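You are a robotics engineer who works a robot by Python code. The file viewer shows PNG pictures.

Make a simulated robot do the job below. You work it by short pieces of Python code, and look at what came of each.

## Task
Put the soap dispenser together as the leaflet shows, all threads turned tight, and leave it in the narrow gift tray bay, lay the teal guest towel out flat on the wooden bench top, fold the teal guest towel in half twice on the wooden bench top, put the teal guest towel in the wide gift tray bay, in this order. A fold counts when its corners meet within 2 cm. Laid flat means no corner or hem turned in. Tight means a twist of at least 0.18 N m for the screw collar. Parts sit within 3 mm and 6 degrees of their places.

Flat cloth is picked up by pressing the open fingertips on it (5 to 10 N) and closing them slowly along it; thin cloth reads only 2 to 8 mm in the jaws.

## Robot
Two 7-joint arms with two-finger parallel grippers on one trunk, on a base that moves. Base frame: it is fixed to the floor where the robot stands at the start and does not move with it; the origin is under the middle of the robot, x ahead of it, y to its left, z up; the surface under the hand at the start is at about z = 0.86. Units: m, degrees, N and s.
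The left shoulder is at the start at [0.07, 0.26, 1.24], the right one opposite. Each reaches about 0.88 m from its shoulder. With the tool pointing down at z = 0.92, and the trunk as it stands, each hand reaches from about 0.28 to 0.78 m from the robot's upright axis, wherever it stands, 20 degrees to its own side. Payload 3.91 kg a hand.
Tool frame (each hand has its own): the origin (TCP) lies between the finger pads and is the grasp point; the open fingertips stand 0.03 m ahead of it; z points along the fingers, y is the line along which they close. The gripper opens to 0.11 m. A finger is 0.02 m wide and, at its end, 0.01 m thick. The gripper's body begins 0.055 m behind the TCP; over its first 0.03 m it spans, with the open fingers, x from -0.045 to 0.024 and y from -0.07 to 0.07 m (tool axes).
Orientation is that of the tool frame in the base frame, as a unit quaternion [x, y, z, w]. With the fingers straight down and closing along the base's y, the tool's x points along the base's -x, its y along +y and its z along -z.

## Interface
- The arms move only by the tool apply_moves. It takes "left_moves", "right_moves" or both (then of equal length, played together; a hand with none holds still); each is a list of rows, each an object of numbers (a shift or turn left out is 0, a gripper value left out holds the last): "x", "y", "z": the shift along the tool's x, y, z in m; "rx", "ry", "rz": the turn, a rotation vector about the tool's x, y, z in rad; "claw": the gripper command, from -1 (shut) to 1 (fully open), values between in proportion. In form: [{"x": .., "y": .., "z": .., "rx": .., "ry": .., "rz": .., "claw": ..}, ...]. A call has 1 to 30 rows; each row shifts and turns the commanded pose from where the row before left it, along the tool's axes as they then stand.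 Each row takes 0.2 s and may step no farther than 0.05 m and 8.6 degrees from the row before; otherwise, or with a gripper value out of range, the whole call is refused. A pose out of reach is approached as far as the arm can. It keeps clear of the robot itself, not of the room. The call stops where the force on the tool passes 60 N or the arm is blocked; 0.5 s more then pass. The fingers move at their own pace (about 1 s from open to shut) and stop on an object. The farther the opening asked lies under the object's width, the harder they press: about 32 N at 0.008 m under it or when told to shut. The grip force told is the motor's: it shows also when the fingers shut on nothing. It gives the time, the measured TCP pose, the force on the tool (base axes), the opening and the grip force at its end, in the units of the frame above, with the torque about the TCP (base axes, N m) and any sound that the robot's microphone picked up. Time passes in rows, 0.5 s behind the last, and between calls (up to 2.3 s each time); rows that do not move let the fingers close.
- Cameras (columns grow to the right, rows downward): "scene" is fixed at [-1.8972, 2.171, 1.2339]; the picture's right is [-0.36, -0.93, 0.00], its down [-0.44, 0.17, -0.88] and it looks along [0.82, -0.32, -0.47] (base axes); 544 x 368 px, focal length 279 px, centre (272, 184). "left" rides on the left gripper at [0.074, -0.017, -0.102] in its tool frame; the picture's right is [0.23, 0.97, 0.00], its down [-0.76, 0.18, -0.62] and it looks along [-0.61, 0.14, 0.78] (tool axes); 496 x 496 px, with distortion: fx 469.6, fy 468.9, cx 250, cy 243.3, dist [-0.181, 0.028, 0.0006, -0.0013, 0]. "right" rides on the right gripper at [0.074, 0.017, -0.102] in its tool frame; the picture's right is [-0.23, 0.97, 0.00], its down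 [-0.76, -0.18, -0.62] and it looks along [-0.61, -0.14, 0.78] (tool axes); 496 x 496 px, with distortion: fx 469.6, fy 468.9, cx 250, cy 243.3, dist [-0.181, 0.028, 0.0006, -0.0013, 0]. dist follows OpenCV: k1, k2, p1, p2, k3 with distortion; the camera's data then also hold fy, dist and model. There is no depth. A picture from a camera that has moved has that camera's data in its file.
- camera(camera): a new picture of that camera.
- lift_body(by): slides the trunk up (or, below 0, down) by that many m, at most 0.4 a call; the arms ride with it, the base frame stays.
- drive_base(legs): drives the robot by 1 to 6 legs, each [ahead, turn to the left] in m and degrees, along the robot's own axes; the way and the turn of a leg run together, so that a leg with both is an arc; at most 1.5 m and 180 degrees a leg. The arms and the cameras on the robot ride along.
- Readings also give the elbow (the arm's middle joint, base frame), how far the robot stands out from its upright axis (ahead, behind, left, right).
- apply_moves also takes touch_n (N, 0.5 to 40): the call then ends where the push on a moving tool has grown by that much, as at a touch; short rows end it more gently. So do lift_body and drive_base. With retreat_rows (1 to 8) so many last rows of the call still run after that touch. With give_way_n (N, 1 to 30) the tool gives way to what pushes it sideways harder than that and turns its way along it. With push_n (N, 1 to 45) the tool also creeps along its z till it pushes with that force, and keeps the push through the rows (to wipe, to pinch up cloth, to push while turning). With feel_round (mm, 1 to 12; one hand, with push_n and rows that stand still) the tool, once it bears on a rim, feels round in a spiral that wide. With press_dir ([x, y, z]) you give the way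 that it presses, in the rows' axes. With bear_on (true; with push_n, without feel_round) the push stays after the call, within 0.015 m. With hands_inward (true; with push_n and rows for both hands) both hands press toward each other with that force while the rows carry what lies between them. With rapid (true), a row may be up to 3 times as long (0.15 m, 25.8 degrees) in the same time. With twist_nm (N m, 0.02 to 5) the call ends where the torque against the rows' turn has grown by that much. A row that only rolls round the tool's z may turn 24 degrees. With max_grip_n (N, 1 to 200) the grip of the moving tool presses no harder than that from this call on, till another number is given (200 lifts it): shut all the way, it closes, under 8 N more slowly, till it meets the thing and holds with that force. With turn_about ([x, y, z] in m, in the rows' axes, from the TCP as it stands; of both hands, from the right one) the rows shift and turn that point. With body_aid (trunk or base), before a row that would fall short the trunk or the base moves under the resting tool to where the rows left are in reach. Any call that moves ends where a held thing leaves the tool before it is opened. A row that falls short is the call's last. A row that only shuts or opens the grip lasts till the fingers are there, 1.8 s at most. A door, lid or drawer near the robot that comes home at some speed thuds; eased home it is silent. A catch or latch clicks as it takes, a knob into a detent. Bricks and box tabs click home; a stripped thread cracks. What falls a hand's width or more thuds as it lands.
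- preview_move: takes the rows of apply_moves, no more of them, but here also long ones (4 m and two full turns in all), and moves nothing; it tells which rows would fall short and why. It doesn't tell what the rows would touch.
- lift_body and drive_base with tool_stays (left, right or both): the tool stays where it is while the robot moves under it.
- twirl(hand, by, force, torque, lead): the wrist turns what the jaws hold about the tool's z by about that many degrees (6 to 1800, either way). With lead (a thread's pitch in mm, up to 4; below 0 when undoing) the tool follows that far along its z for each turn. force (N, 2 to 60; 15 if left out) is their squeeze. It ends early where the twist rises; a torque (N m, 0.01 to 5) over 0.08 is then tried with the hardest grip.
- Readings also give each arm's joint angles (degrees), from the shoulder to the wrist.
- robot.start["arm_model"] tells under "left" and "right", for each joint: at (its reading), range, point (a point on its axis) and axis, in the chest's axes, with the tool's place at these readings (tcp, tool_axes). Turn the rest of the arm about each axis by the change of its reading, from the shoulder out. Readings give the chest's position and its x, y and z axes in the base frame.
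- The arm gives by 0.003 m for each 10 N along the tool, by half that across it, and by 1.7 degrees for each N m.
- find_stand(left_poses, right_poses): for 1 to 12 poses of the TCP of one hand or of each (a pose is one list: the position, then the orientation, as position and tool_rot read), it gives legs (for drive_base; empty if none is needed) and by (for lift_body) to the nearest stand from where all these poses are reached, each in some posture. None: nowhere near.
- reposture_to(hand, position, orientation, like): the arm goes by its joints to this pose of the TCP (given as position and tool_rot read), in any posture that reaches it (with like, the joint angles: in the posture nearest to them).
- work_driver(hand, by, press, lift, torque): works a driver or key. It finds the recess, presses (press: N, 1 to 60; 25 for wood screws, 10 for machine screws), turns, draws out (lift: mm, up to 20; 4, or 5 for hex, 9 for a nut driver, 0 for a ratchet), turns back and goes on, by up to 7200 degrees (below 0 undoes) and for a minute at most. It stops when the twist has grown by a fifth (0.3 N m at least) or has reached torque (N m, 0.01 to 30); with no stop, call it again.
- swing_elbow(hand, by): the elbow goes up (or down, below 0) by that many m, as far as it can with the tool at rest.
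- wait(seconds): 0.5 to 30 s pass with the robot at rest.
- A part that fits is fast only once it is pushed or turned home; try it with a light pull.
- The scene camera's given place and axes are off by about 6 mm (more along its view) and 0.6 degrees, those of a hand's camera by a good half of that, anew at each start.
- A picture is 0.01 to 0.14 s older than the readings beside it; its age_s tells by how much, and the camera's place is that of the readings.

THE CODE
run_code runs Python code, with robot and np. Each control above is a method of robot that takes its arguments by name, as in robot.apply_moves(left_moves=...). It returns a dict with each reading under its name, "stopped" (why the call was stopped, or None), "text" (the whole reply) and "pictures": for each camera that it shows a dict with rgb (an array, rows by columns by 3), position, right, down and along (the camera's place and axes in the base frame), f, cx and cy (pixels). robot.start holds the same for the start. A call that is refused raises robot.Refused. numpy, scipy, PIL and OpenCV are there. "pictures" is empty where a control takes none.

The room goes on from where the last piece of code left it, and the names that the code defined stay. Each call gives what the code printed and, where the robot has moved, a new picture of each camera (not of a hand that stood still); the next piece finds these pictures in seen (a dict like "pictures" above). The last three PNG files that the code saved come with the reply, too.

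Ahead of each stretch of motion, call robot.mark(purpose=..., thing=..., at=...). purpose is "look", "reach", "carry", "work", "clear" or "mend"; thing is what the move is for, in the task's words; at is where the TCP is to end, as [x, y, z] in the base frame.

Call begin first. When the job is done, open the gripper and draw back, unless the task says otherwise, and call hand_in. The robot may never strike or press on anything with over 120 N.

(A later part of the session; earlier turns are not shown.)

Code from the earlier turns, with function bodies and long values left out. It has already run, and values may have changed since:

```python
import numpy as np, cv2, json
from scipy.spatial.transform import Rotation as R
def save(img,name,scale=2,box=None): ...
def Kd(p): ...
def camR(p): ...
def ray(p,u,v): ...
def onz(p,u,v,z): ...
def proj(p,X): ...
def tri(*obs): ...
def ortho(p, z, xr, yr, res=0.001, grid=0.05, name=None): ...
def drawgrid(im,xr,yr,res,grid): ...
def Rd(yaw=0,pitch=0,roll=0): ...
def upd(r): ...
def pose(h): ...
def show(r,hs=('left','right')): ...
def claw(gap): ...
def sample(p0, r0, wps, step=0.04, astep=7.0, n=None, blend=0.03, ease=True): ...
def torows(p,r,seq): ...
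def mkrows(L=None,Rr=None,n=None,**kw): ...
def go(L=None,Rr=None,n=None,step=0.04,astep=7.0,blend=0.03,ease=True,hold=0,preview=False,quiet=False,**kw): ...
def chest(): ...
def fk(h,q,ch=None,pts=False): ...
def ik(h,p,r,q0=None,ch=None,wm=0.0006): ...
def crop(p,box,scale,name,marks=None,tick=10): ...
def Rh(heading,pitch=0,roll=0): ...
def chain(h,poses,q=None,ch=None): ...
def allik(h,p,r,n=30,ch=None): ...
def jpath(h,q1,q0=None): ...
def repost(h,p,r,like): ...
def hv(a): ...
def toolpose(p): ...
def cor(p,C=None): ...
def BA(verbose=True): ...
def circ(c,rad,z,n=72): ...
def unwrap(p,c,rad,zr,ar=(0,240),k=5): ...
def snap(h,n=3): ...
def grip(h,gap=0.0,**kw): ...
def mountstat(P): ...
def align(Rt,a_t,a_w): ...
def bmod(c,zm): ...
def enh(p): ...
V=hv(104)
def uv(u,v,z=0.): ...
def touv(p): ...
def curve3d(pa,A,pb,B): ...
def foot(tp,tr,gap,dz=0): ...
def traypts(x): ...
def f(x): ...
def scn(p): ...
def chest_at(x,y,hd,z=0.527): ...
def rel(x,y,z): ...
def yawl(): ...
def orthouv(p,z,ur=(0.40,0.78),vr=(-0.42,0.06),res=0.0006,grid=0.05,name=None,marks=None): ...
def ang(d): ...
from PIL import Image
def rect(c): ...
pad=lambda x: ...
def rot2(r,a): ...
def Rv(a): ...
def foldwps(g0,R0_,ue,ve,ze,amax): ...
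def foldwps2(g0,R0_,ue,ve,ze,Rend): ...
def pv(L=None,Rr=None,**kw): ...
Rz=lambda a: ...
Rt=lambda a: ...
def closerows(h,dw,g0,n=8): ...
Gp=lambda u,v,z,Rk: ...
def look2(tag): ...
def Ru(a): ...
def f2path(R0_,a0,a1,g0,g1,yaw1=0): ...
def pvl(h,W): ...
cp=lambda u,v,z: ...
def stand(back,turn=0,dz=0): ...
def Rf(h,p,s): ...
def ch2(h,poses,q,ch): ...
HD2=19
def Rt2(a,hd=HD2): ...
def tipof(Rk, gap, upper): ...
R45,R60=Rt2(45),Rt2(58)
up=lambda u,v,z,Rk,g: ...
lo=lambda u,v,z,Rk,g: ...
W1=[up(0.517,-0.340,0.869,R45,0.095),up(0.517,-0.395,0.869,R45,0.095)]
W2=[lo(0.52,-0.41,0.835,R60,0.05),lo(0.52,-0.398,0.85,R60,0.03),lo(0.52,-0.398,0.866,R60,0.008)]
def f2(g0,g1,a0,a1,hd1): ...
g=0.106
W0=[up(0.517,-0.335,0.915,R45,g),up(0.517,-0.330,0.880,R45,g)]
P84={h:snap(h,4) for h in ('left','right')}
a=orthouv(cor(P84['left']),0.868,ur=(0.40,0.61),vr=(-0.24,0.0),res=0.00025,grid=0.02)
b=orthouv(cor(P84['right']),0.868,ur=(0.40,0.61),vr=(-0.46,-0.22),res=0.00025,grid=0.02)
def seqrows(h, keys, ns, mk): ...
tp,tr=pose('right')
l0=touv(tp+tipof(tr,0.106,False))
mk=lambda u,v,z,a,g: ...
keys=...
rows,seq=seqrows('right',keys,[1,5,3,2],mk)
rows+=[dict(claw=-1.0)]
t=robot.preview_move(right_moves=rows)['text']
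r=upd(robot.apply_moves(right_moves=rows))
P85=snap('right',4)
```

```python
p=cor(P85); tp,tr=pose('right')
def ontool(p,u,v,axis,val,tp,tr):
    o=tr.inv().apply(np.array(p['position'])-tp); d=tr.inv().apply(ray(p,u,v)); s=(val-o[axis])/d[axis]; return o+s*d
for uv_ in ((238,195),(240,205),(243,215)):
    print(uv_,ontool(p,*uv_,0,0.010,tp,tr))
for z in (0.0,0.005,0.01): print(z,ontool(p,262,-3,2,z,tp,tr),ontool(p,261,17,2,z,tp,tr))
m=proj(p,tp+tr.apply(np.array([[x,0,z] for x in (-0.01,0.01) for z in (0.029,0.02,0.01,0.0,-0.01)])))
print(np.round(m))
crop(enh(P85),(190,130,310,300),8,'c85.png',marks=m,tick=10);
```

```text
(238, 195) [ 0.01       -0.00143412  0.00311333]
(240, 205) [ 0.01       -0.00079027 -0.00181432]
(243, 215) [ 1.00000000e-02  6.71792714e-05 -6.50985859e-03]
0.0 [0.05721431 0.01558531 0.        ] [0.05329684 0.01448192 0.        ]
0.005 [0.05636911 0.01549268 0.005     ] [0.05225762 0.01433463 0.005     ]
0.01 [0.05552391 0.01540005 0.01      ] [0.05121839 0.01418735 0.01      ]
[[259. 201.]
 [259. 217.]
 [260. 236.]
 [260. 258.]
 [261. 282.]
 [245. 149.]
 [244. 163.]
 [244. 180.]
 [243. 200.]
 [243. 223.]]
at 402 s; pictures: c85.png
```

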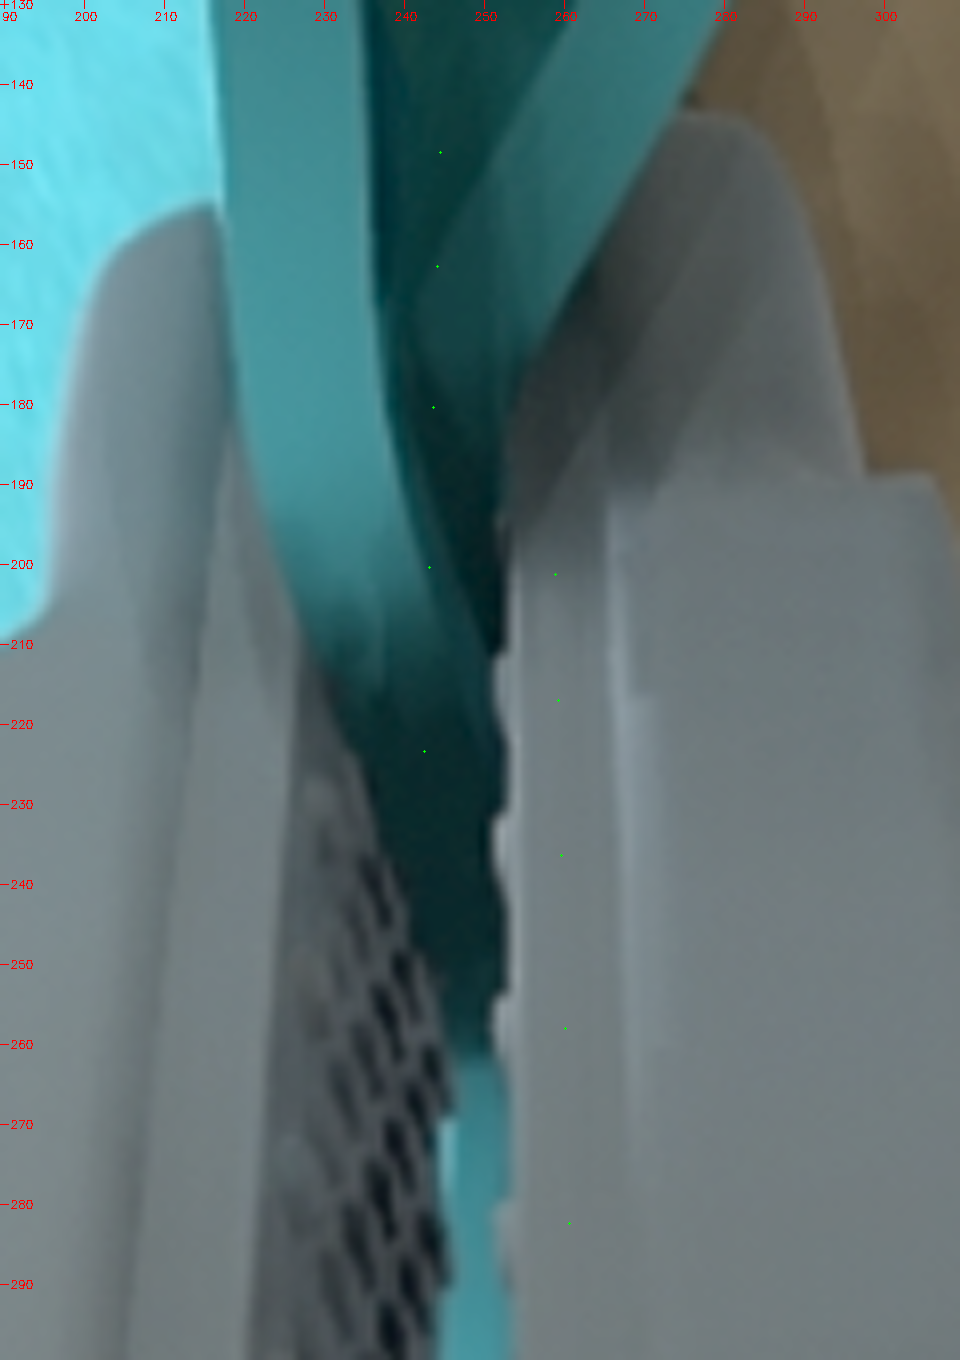

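```python
g0=touv(pose('right')[0]+pose('right')[1].apply([0,0,0.029])); print(g0)
F2=f2((g0[0],g0[1]),(0.506,-0.098,0.892),58,-22,12)
t=pv(None,F2,step=0.022,astep=6,blend=0.03); print(t); assert 'every row' in t
robot.mark(purpose='work',thing='teal guest towel',at=[float(x) for x in F2[-1][0]])
r=go(None,F2,step=0.022,astep=6,blend=0.03,hold=2)
def look3(tag,z=0.872):
    P={h:snap(h,4) for h in ('left','right')}
    Image.fromarray(np.hstack([P[h]['rgb'][:380] for h in ['left','right']])).resize((1984,760),Image.LANCZOS).save('p%s.png'%tag)
    a,b=[orthouv(cor(P[h]),z,ur=(0.39,0.61),vr=(-0.29,-0.01),res=0.0003,grid=0.02) for h in ('left','right')]
    Image.fromarray(np.hstack([a,b])).save('o%s.png'%tag); return P
P86=look3('86')
S86=snap('scene',8); c=crop(S86,(355,55,410,90),22,'s86.png',tick=5)
```

```text
[ 0.5202 -0.3943  0.8689]
every row is in reach
t 407.3 stopped: None
  right [0.5091 0.0381 0.9199] ypr [-167.6    0.2   22. ] F [0.6, -0.5, -0.3] T [0.12, 0.04, 0.04] gap 0.0057 gf 25.6 q [97.7, -19.8, -131.5, 59.8, -77.5, 23.9, -14.0]
at 407 s; pictures: scene, right, p86.png, o86.png, s86.png
```

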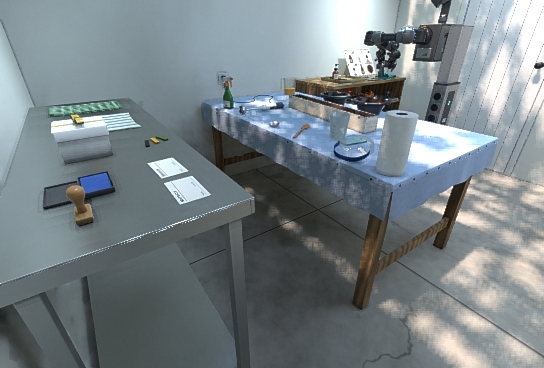

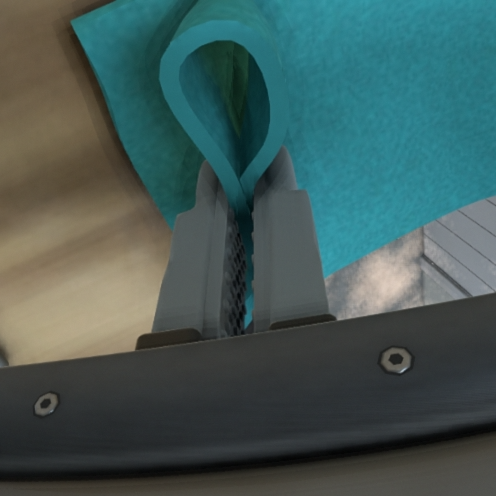

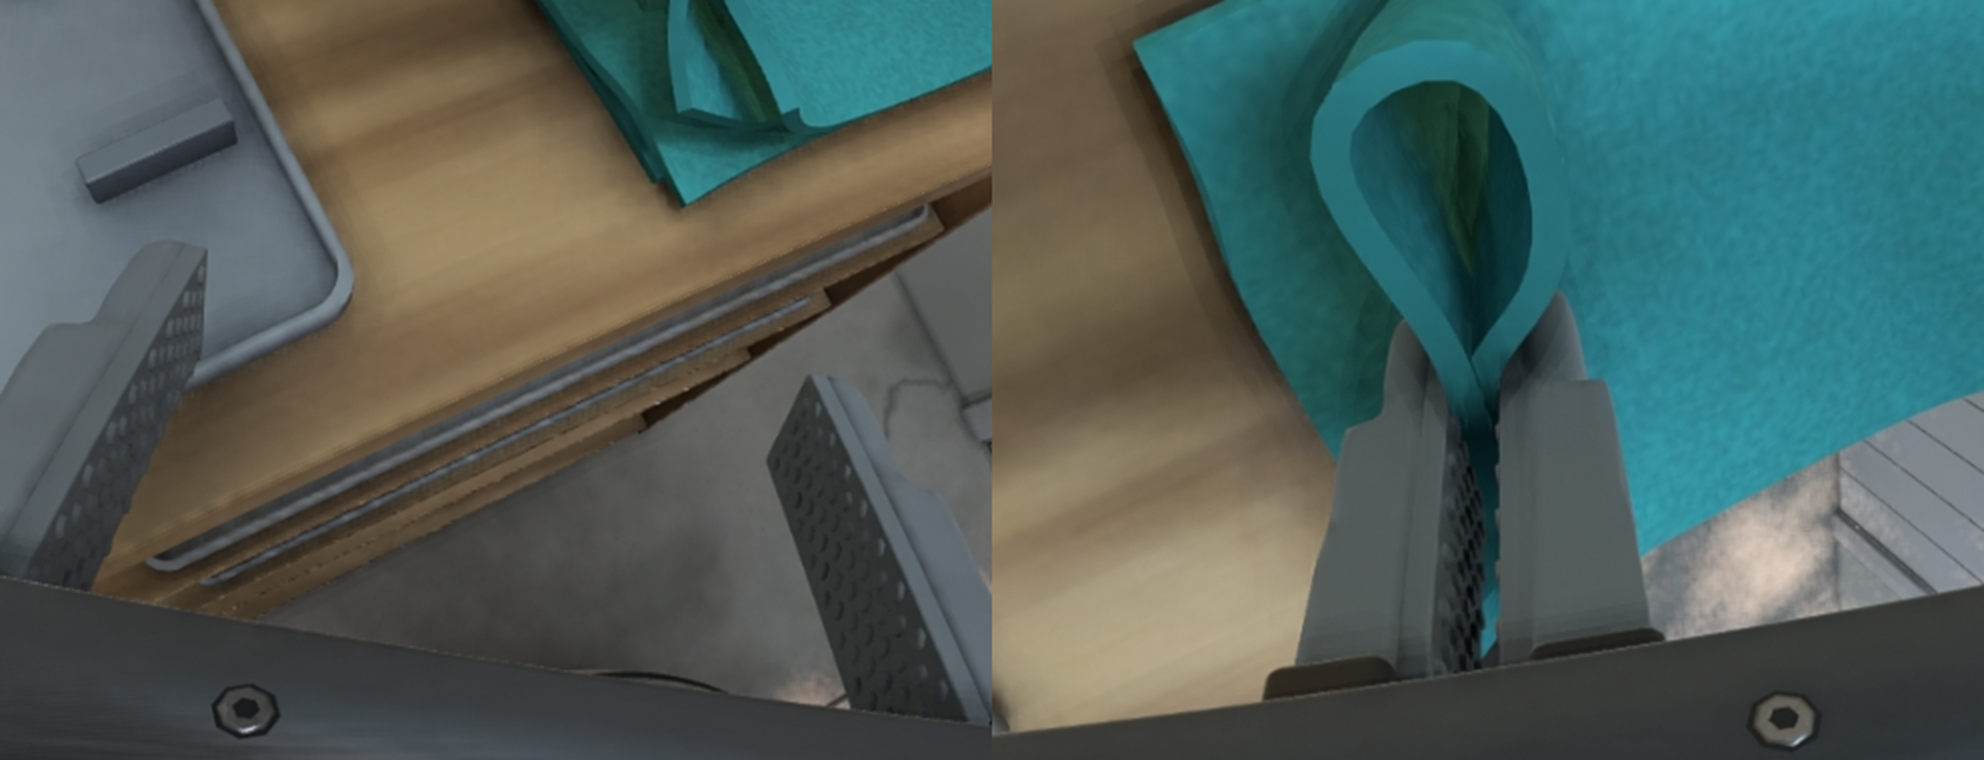

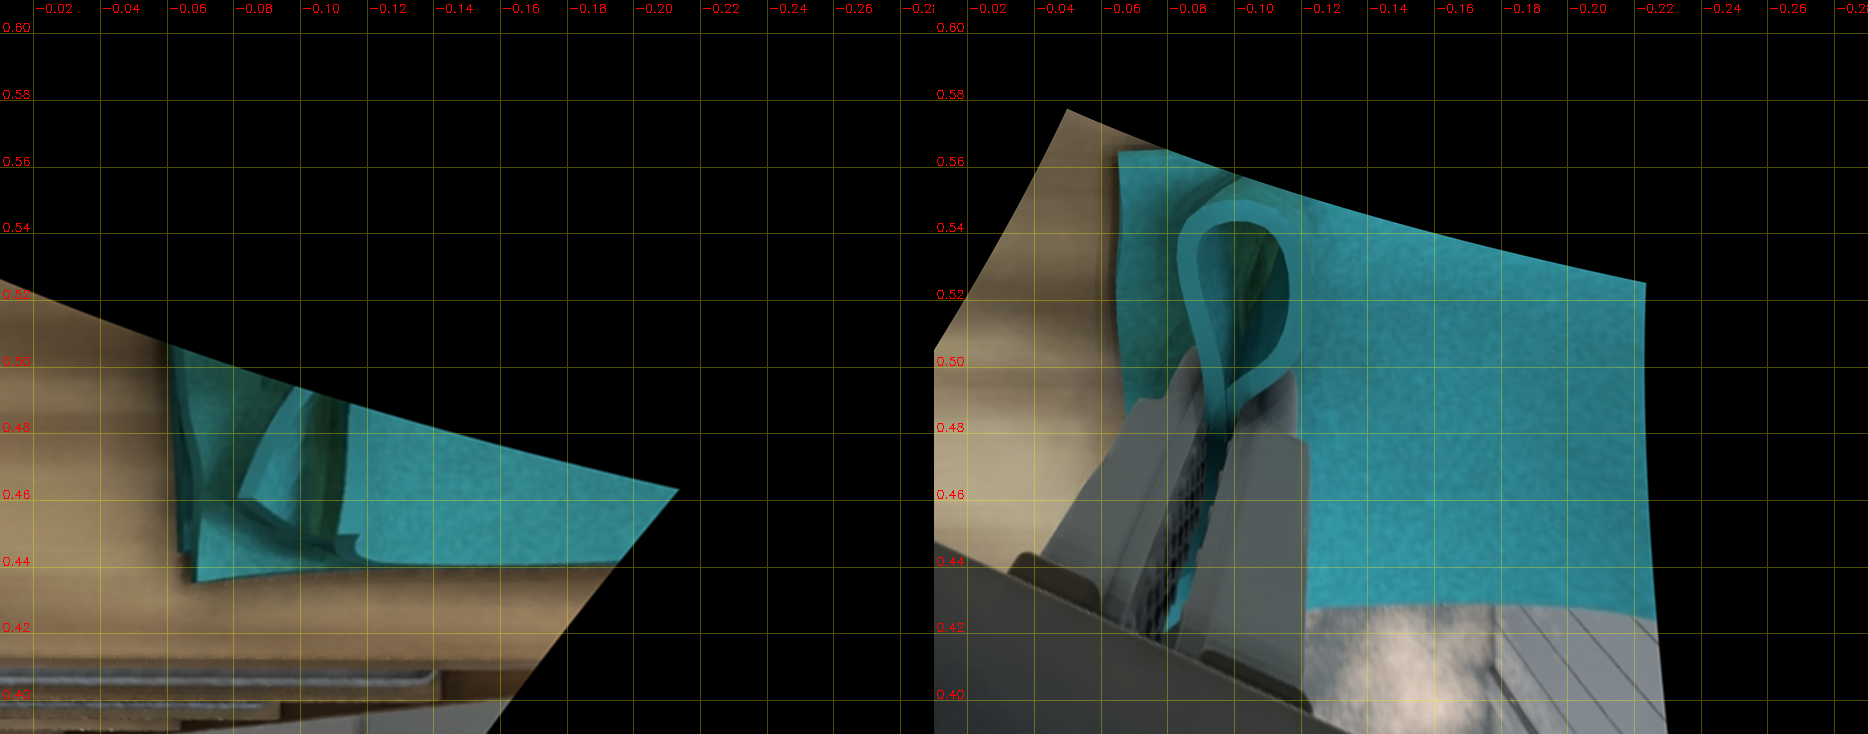

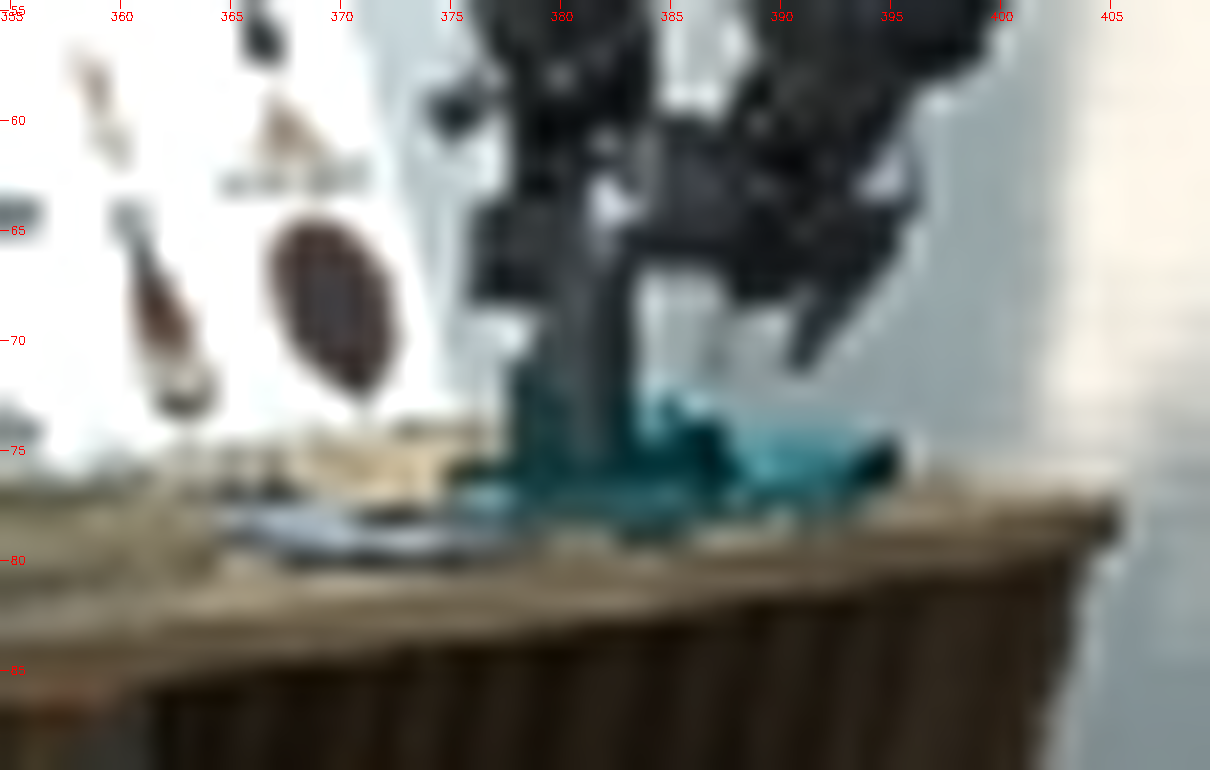

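```python
tp,tr=pose('right'); l0=touv(tp+tipof(tr,0.006,False)); print(l0)
mk=lambda u,v,z,a,g:lo(u,v,z,Rt2(a,12),g)
keys=[(l0[0],l0[1],l0[2],-22,0.006),(l0[0],l0[1]+0.001,l0[2]+0.003,-21,0.03),(l0[0],l0[1]+0.003,l0[2]+0.012,-18,0.06),(l0[0],l0[1]-0.012,l0[2]+0.045,-10,0.085),(0.515,-0.20,0.99,8,0.11)]
rows,seq=seqrows('right',keys,[3,3,2,4],mk)
t=robot.preview_move(right_moves=rows)['text']; print(t); assert 'every row' in t
robot.mark(purpose='clear',thing='teal guest towel',at=[float(x) for x in seq[-1][0]])
r=upd(robot.apply_moves(right_moves=rows+[dict(x=0.0)]*2)); show(r,['right'])
P87=look3('87')
crop(P87['left'],(250,0,420,130),9,'c87.png',tick=10);
```

```text
[ 0.5027 -0.0998  0.8941]
every row is in reach
t 410.6 stopped: None
  right [ 0.5418 -0.0179  1.0231] ypr [-1.683e+02 -1.000e-01 -7.900e+00] F [0.2, -0.4, 0.6] T [-0.01, 0.0, 0.01] gap 0.1099 gf 0.1 q [107.9, 14.1, -113.2, 88.5, -63.6, 19.5, -12.4]
at 411 s; pictures: scene, right, p87.png, o87.png, c87.png
```

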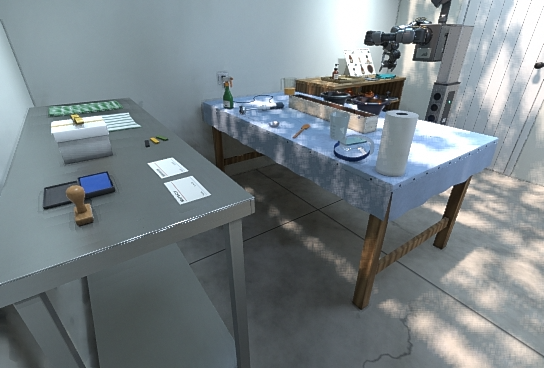

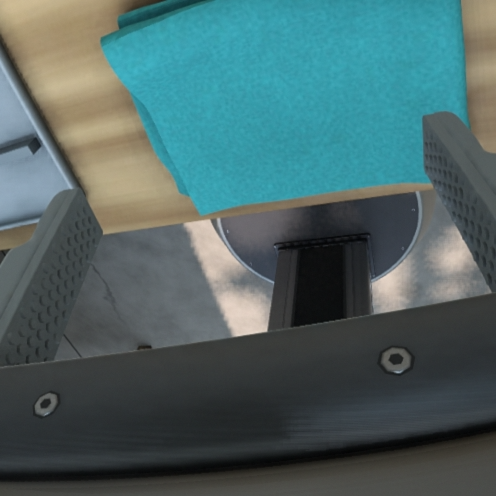

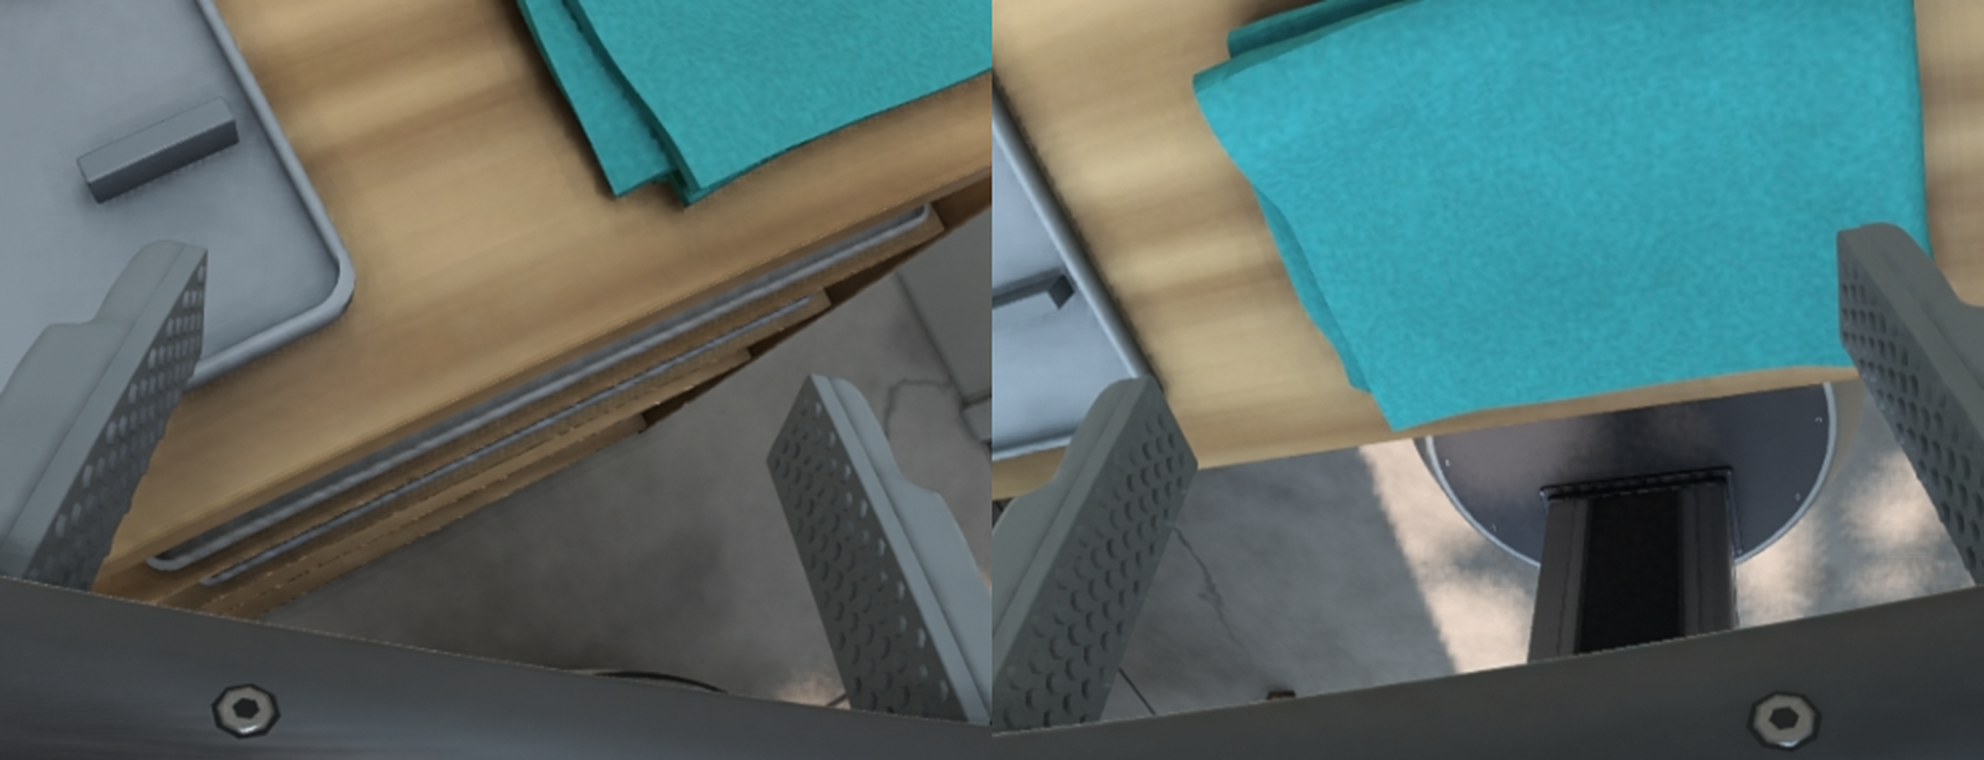

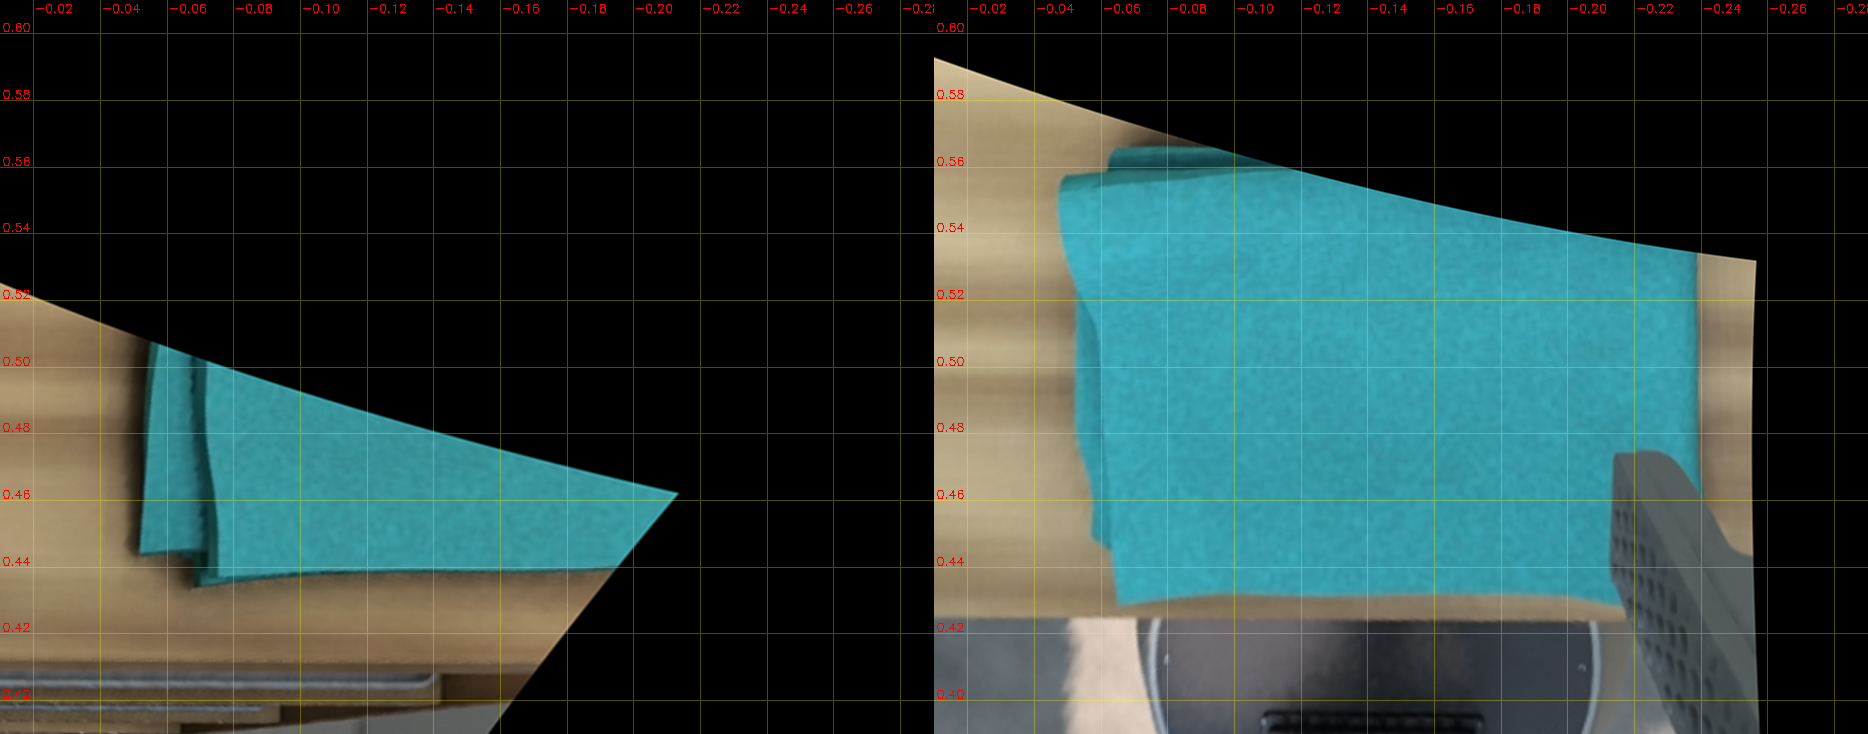

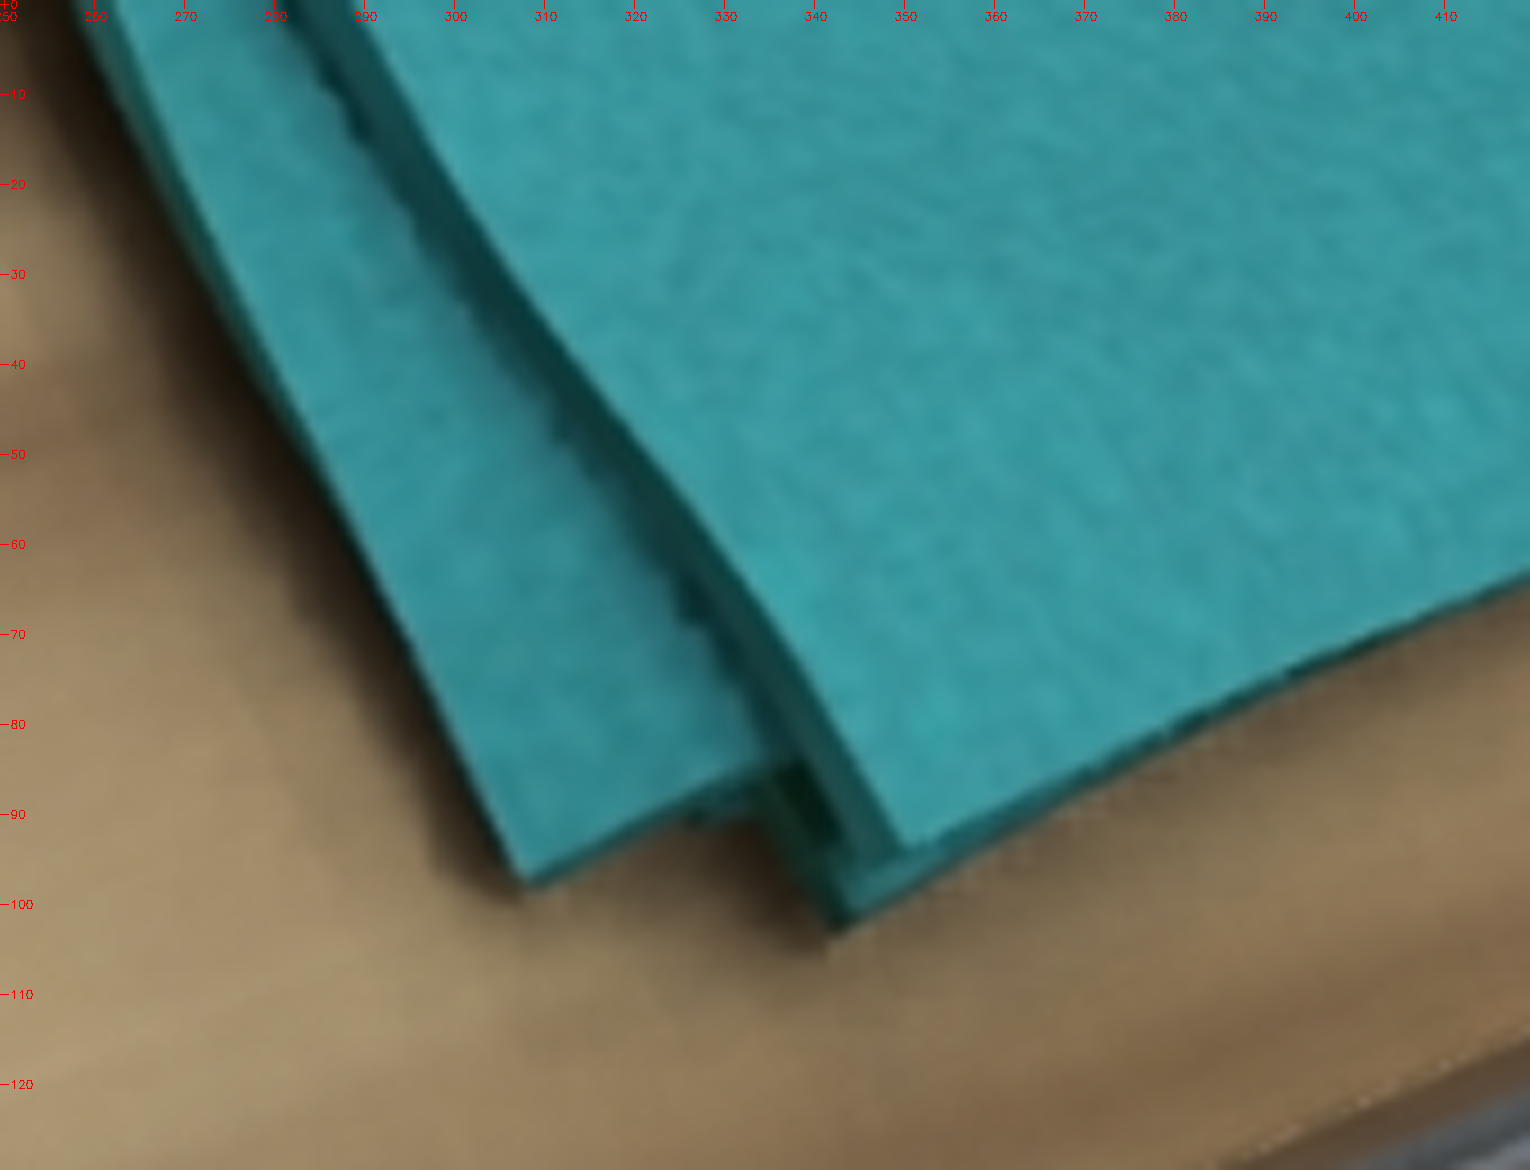

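```python
pl,pr=cor(P87['left']),cor(P87['right'])
crop(P87['right'],(90,0,260,230),5.5,'c87r.png',tick=10)
Xb,e=tri((pl,308,97),(pr,180,193)); print('B top',touv(Xb),e)
Xc,e=tri((pl,350,94.5),(pr,201,215)); print('C top',touv(Xc),e)
print('D bottom',touv(onz(pl,326,91,0.861)),'A bottom',touv(onz(pl,343,103.5,0.865)))
for z in (0.865,0.869,0.873): print(z,touv(onz(pl,308,97,z)),touv(onz(pr,180,193,z)))
print(touv(onz(pr,102,38,0.880)),touv(onz(pr,119,17,0.868)))
```

```text
B top [ 0.4457 -0.0549  0.8669] [0.0002, 0.0002]
C top [ 0.4344 -0.0697  0.8806] [0.0, 0.0]
D bottom [ 0.447  -0.0694  0.861 ] A bottom [ 0.4356 -0.0726  0.865 ]
0.865 [ 0.4464 -0.0557  0.865 ] [ 0.4445 -0.0541  0.865 ]
0.869 [ 0.4452 -0.0537  0.869 ] [ 0.4468 -0.0561  0.869 ]
0.873 [ 0.4439 -0.0516  0.873 ] [ 0.4492 -0.0581  0.873 ]
[ 0.5579 -0.0542  0.88  ] [ 0.5642 -0.0626  0.868 ]
at 411 s; pictures: c87r.png
```

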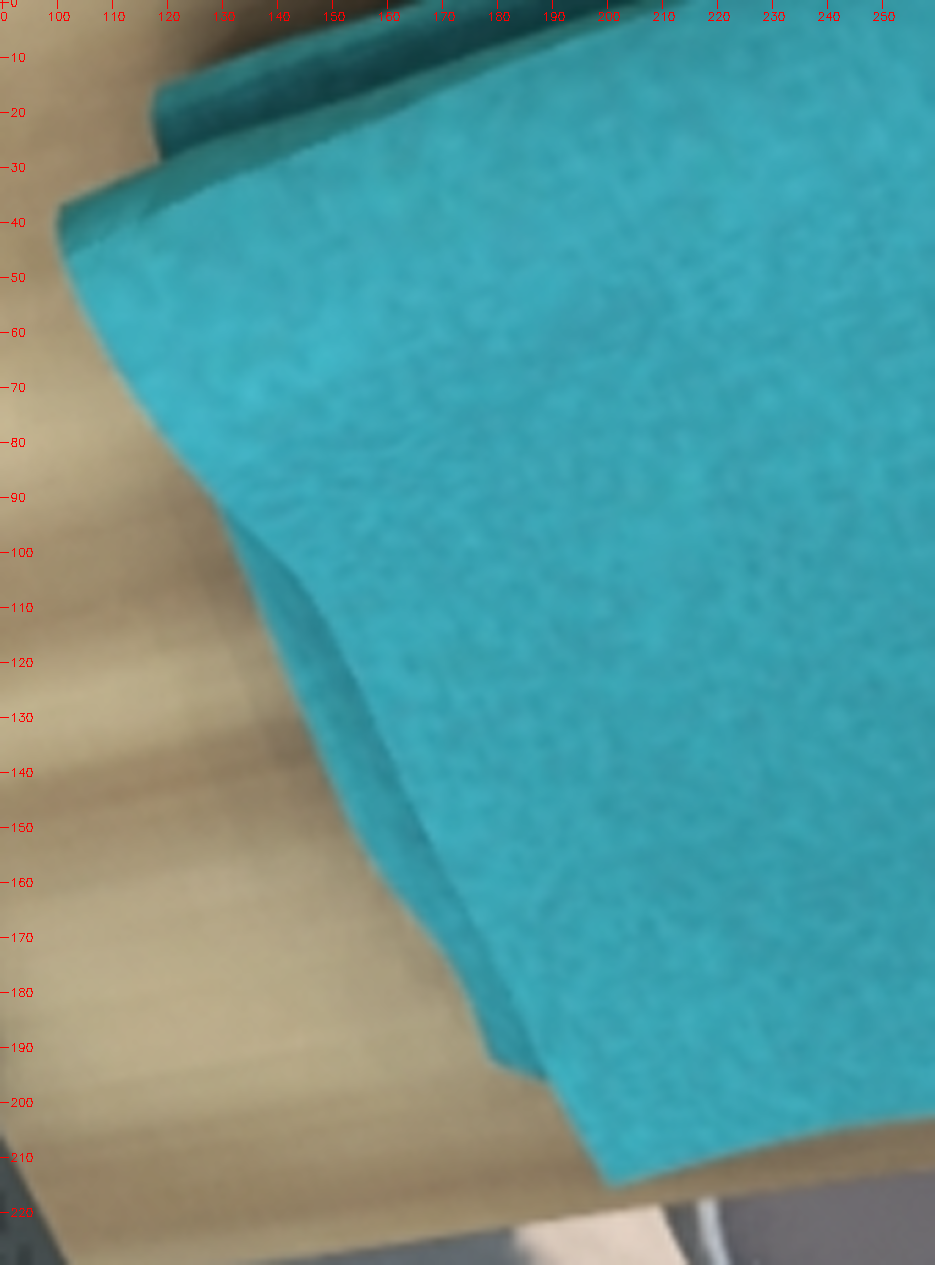

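```python
RJ=Rh(-72,0)
W=[(uv(0.506,-0.045,0.96),Rh(-62,0),0.08),(uv(0.506,-0.036,0.925),RJ,0.075),(uv(0.506,-0.037,0.8925),RJ,0.075)]
W2=[(uv(0.506,-0.045,0.8925),RJ),(uv(0.506,-0.059,0.8975),RJ)]
t=pv(None,W+W2,step=0.025); print(t); assert 'every row' in t
robot.mark(purpose='mend',thing='teal guest towel',at=[float(x) for x in W2[-1][0]])
r=go(None,W,step=0.025,blend=0.015); print(touv(pose('right')[0]))
r=go(None,W2,n=6,blend=0); print(touv(pose('right')[0]))
P88=look3('88')
```

```text
every row is in reach
t 413.9 stopped: None
  right [0.4986 0.0814 0.8945] ypr [108.1  -0.    0.3] F [0.4, -0.6, 0.5] T [0.0, 0.02, -0.01] gap 0.075 gf 0.1 q [91.7, -6.8, -113.6, 68.5, -68.5, 10.3, 71.9]
[ 0.5035 -0.0416  0.8945]
t 415.4 stopped: None
  right [0.5064 0.0672 0.8981] ypr [ 1.082e+02  3.000e-01 -1.000e-01] F [0.0, -0.5, 0.7] T [0.0, 0.0, -0.01] gap 0.075 gf 0.1 q [92.1, -4.2, -113.1, 70.9, -68.2, 9.5, 71.5]
[ 0.5076 -0.0573  0.8981]
at 415 s; pictures: scene, right, p88.png, o88.png
```

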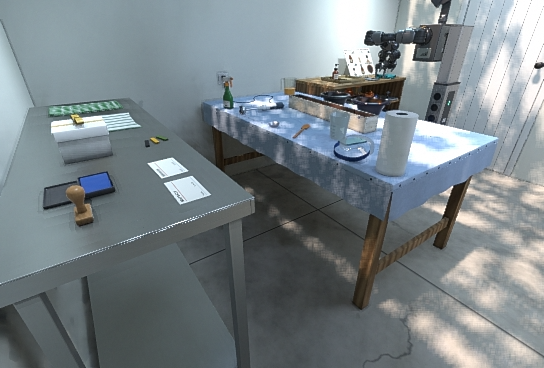

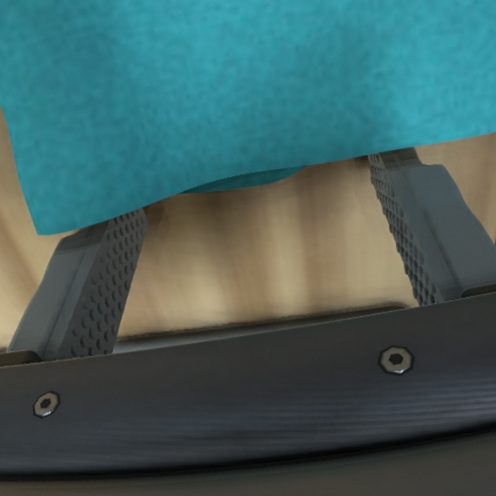

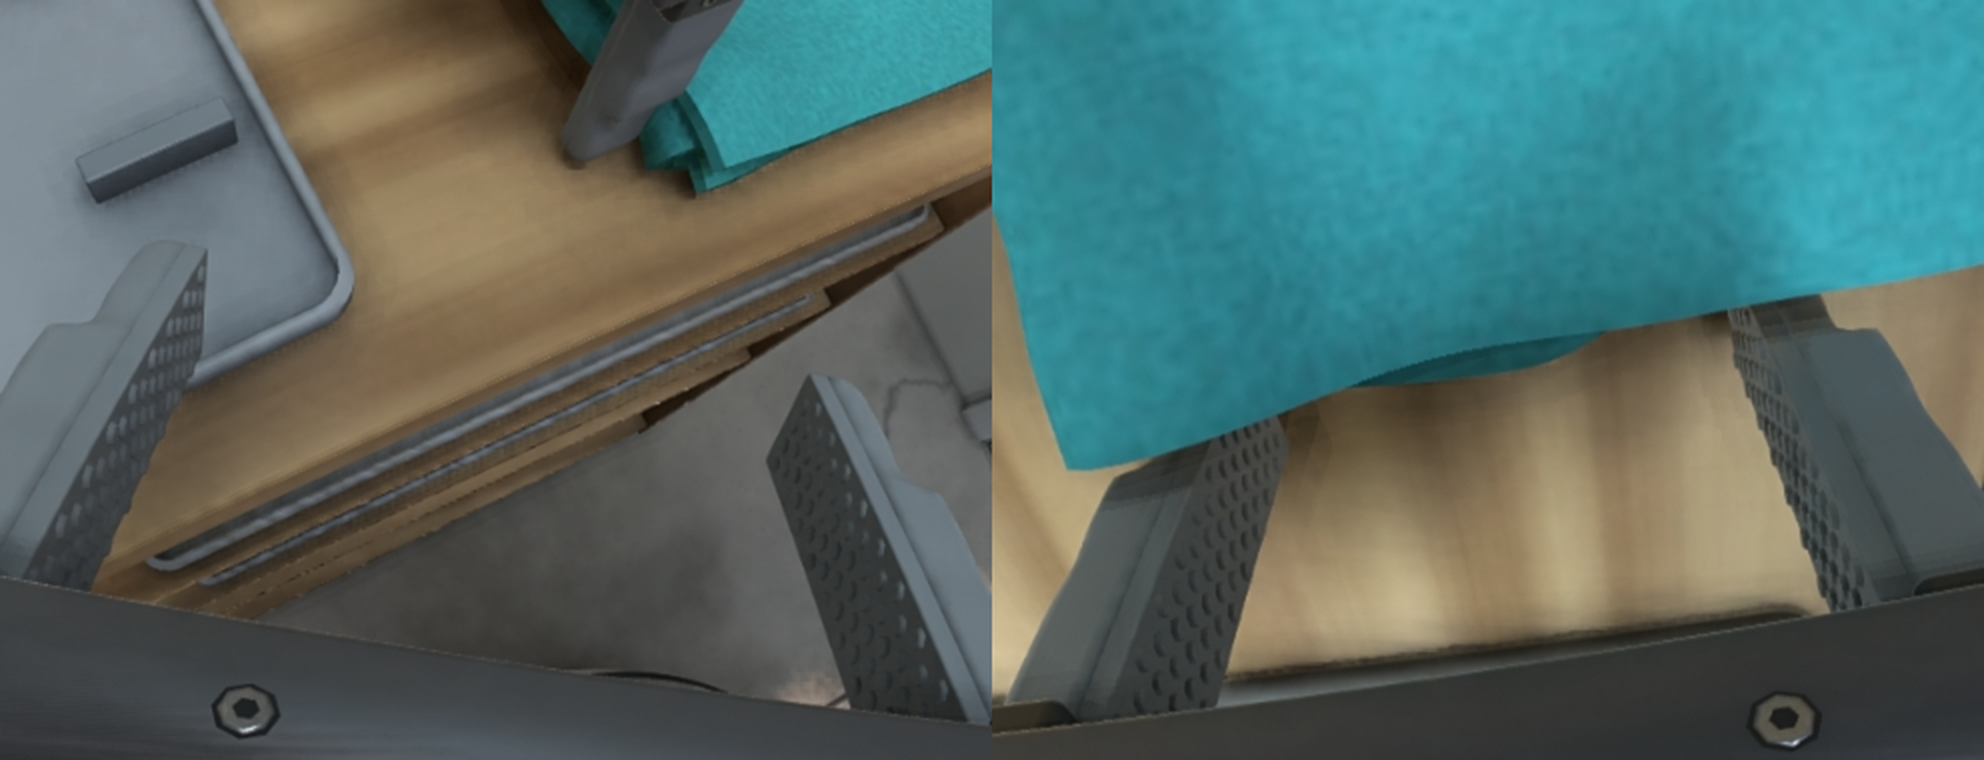

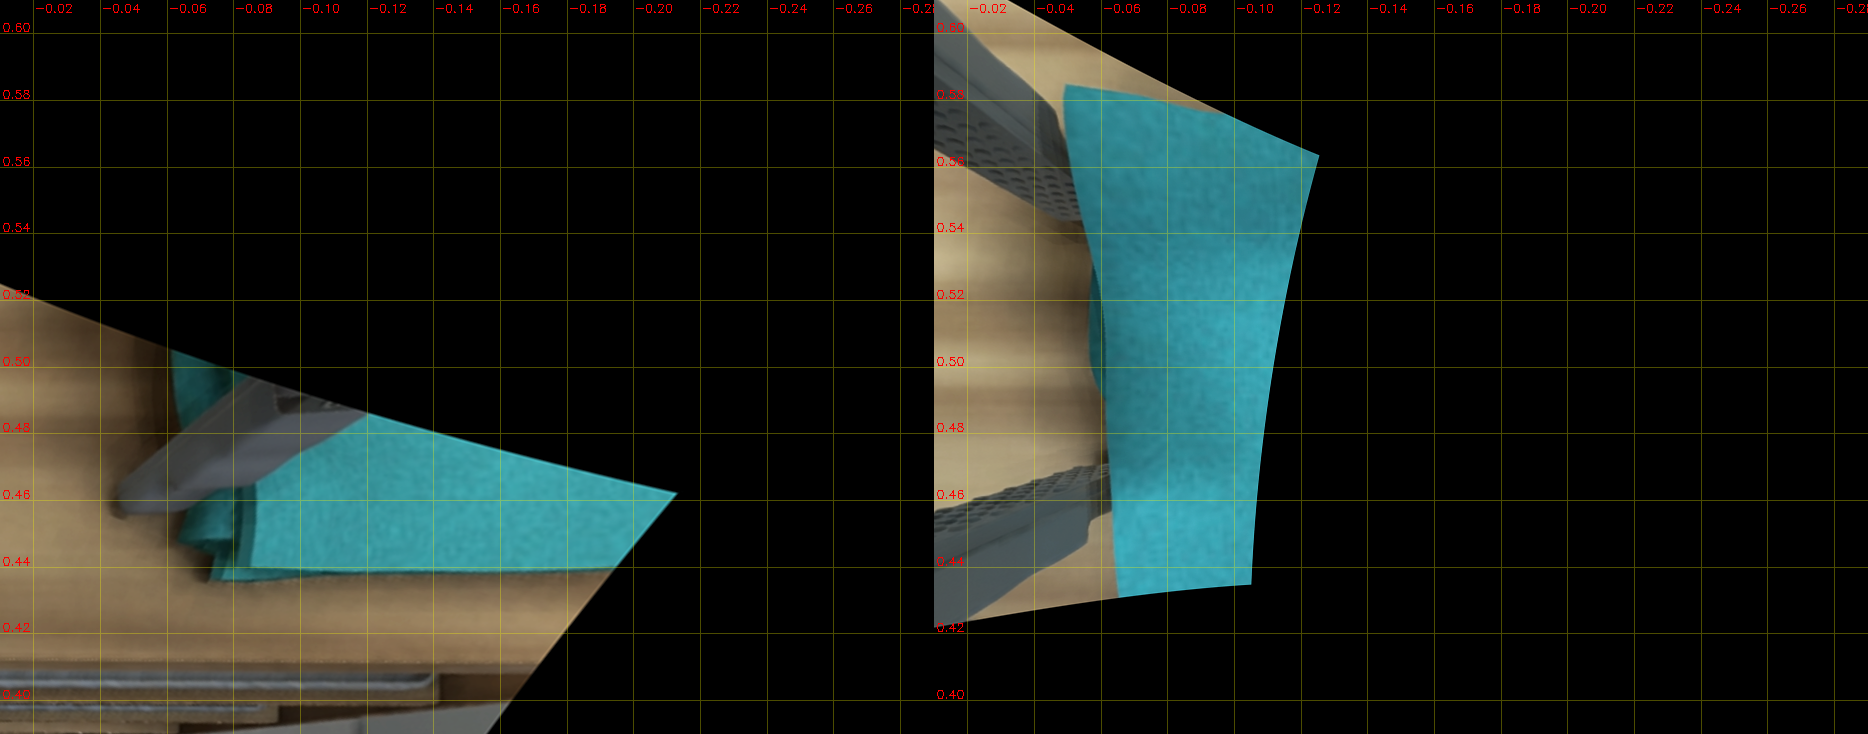

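```python
P88l=snap('left',10)
im=crop(P88l,(260,0,420,120),9,None,tick=10)
Image.fromarray(np.clip((im.astype(float)/255)**0.75*255,0,255).astype(np.uint8)).save('c88.png')
S88=snap('scene',10); c=crop(S88,(370,62,402,84),36,'s88.png',tick=5)
```

```text
at 415 s; pictures: c88.png, s88.png
```

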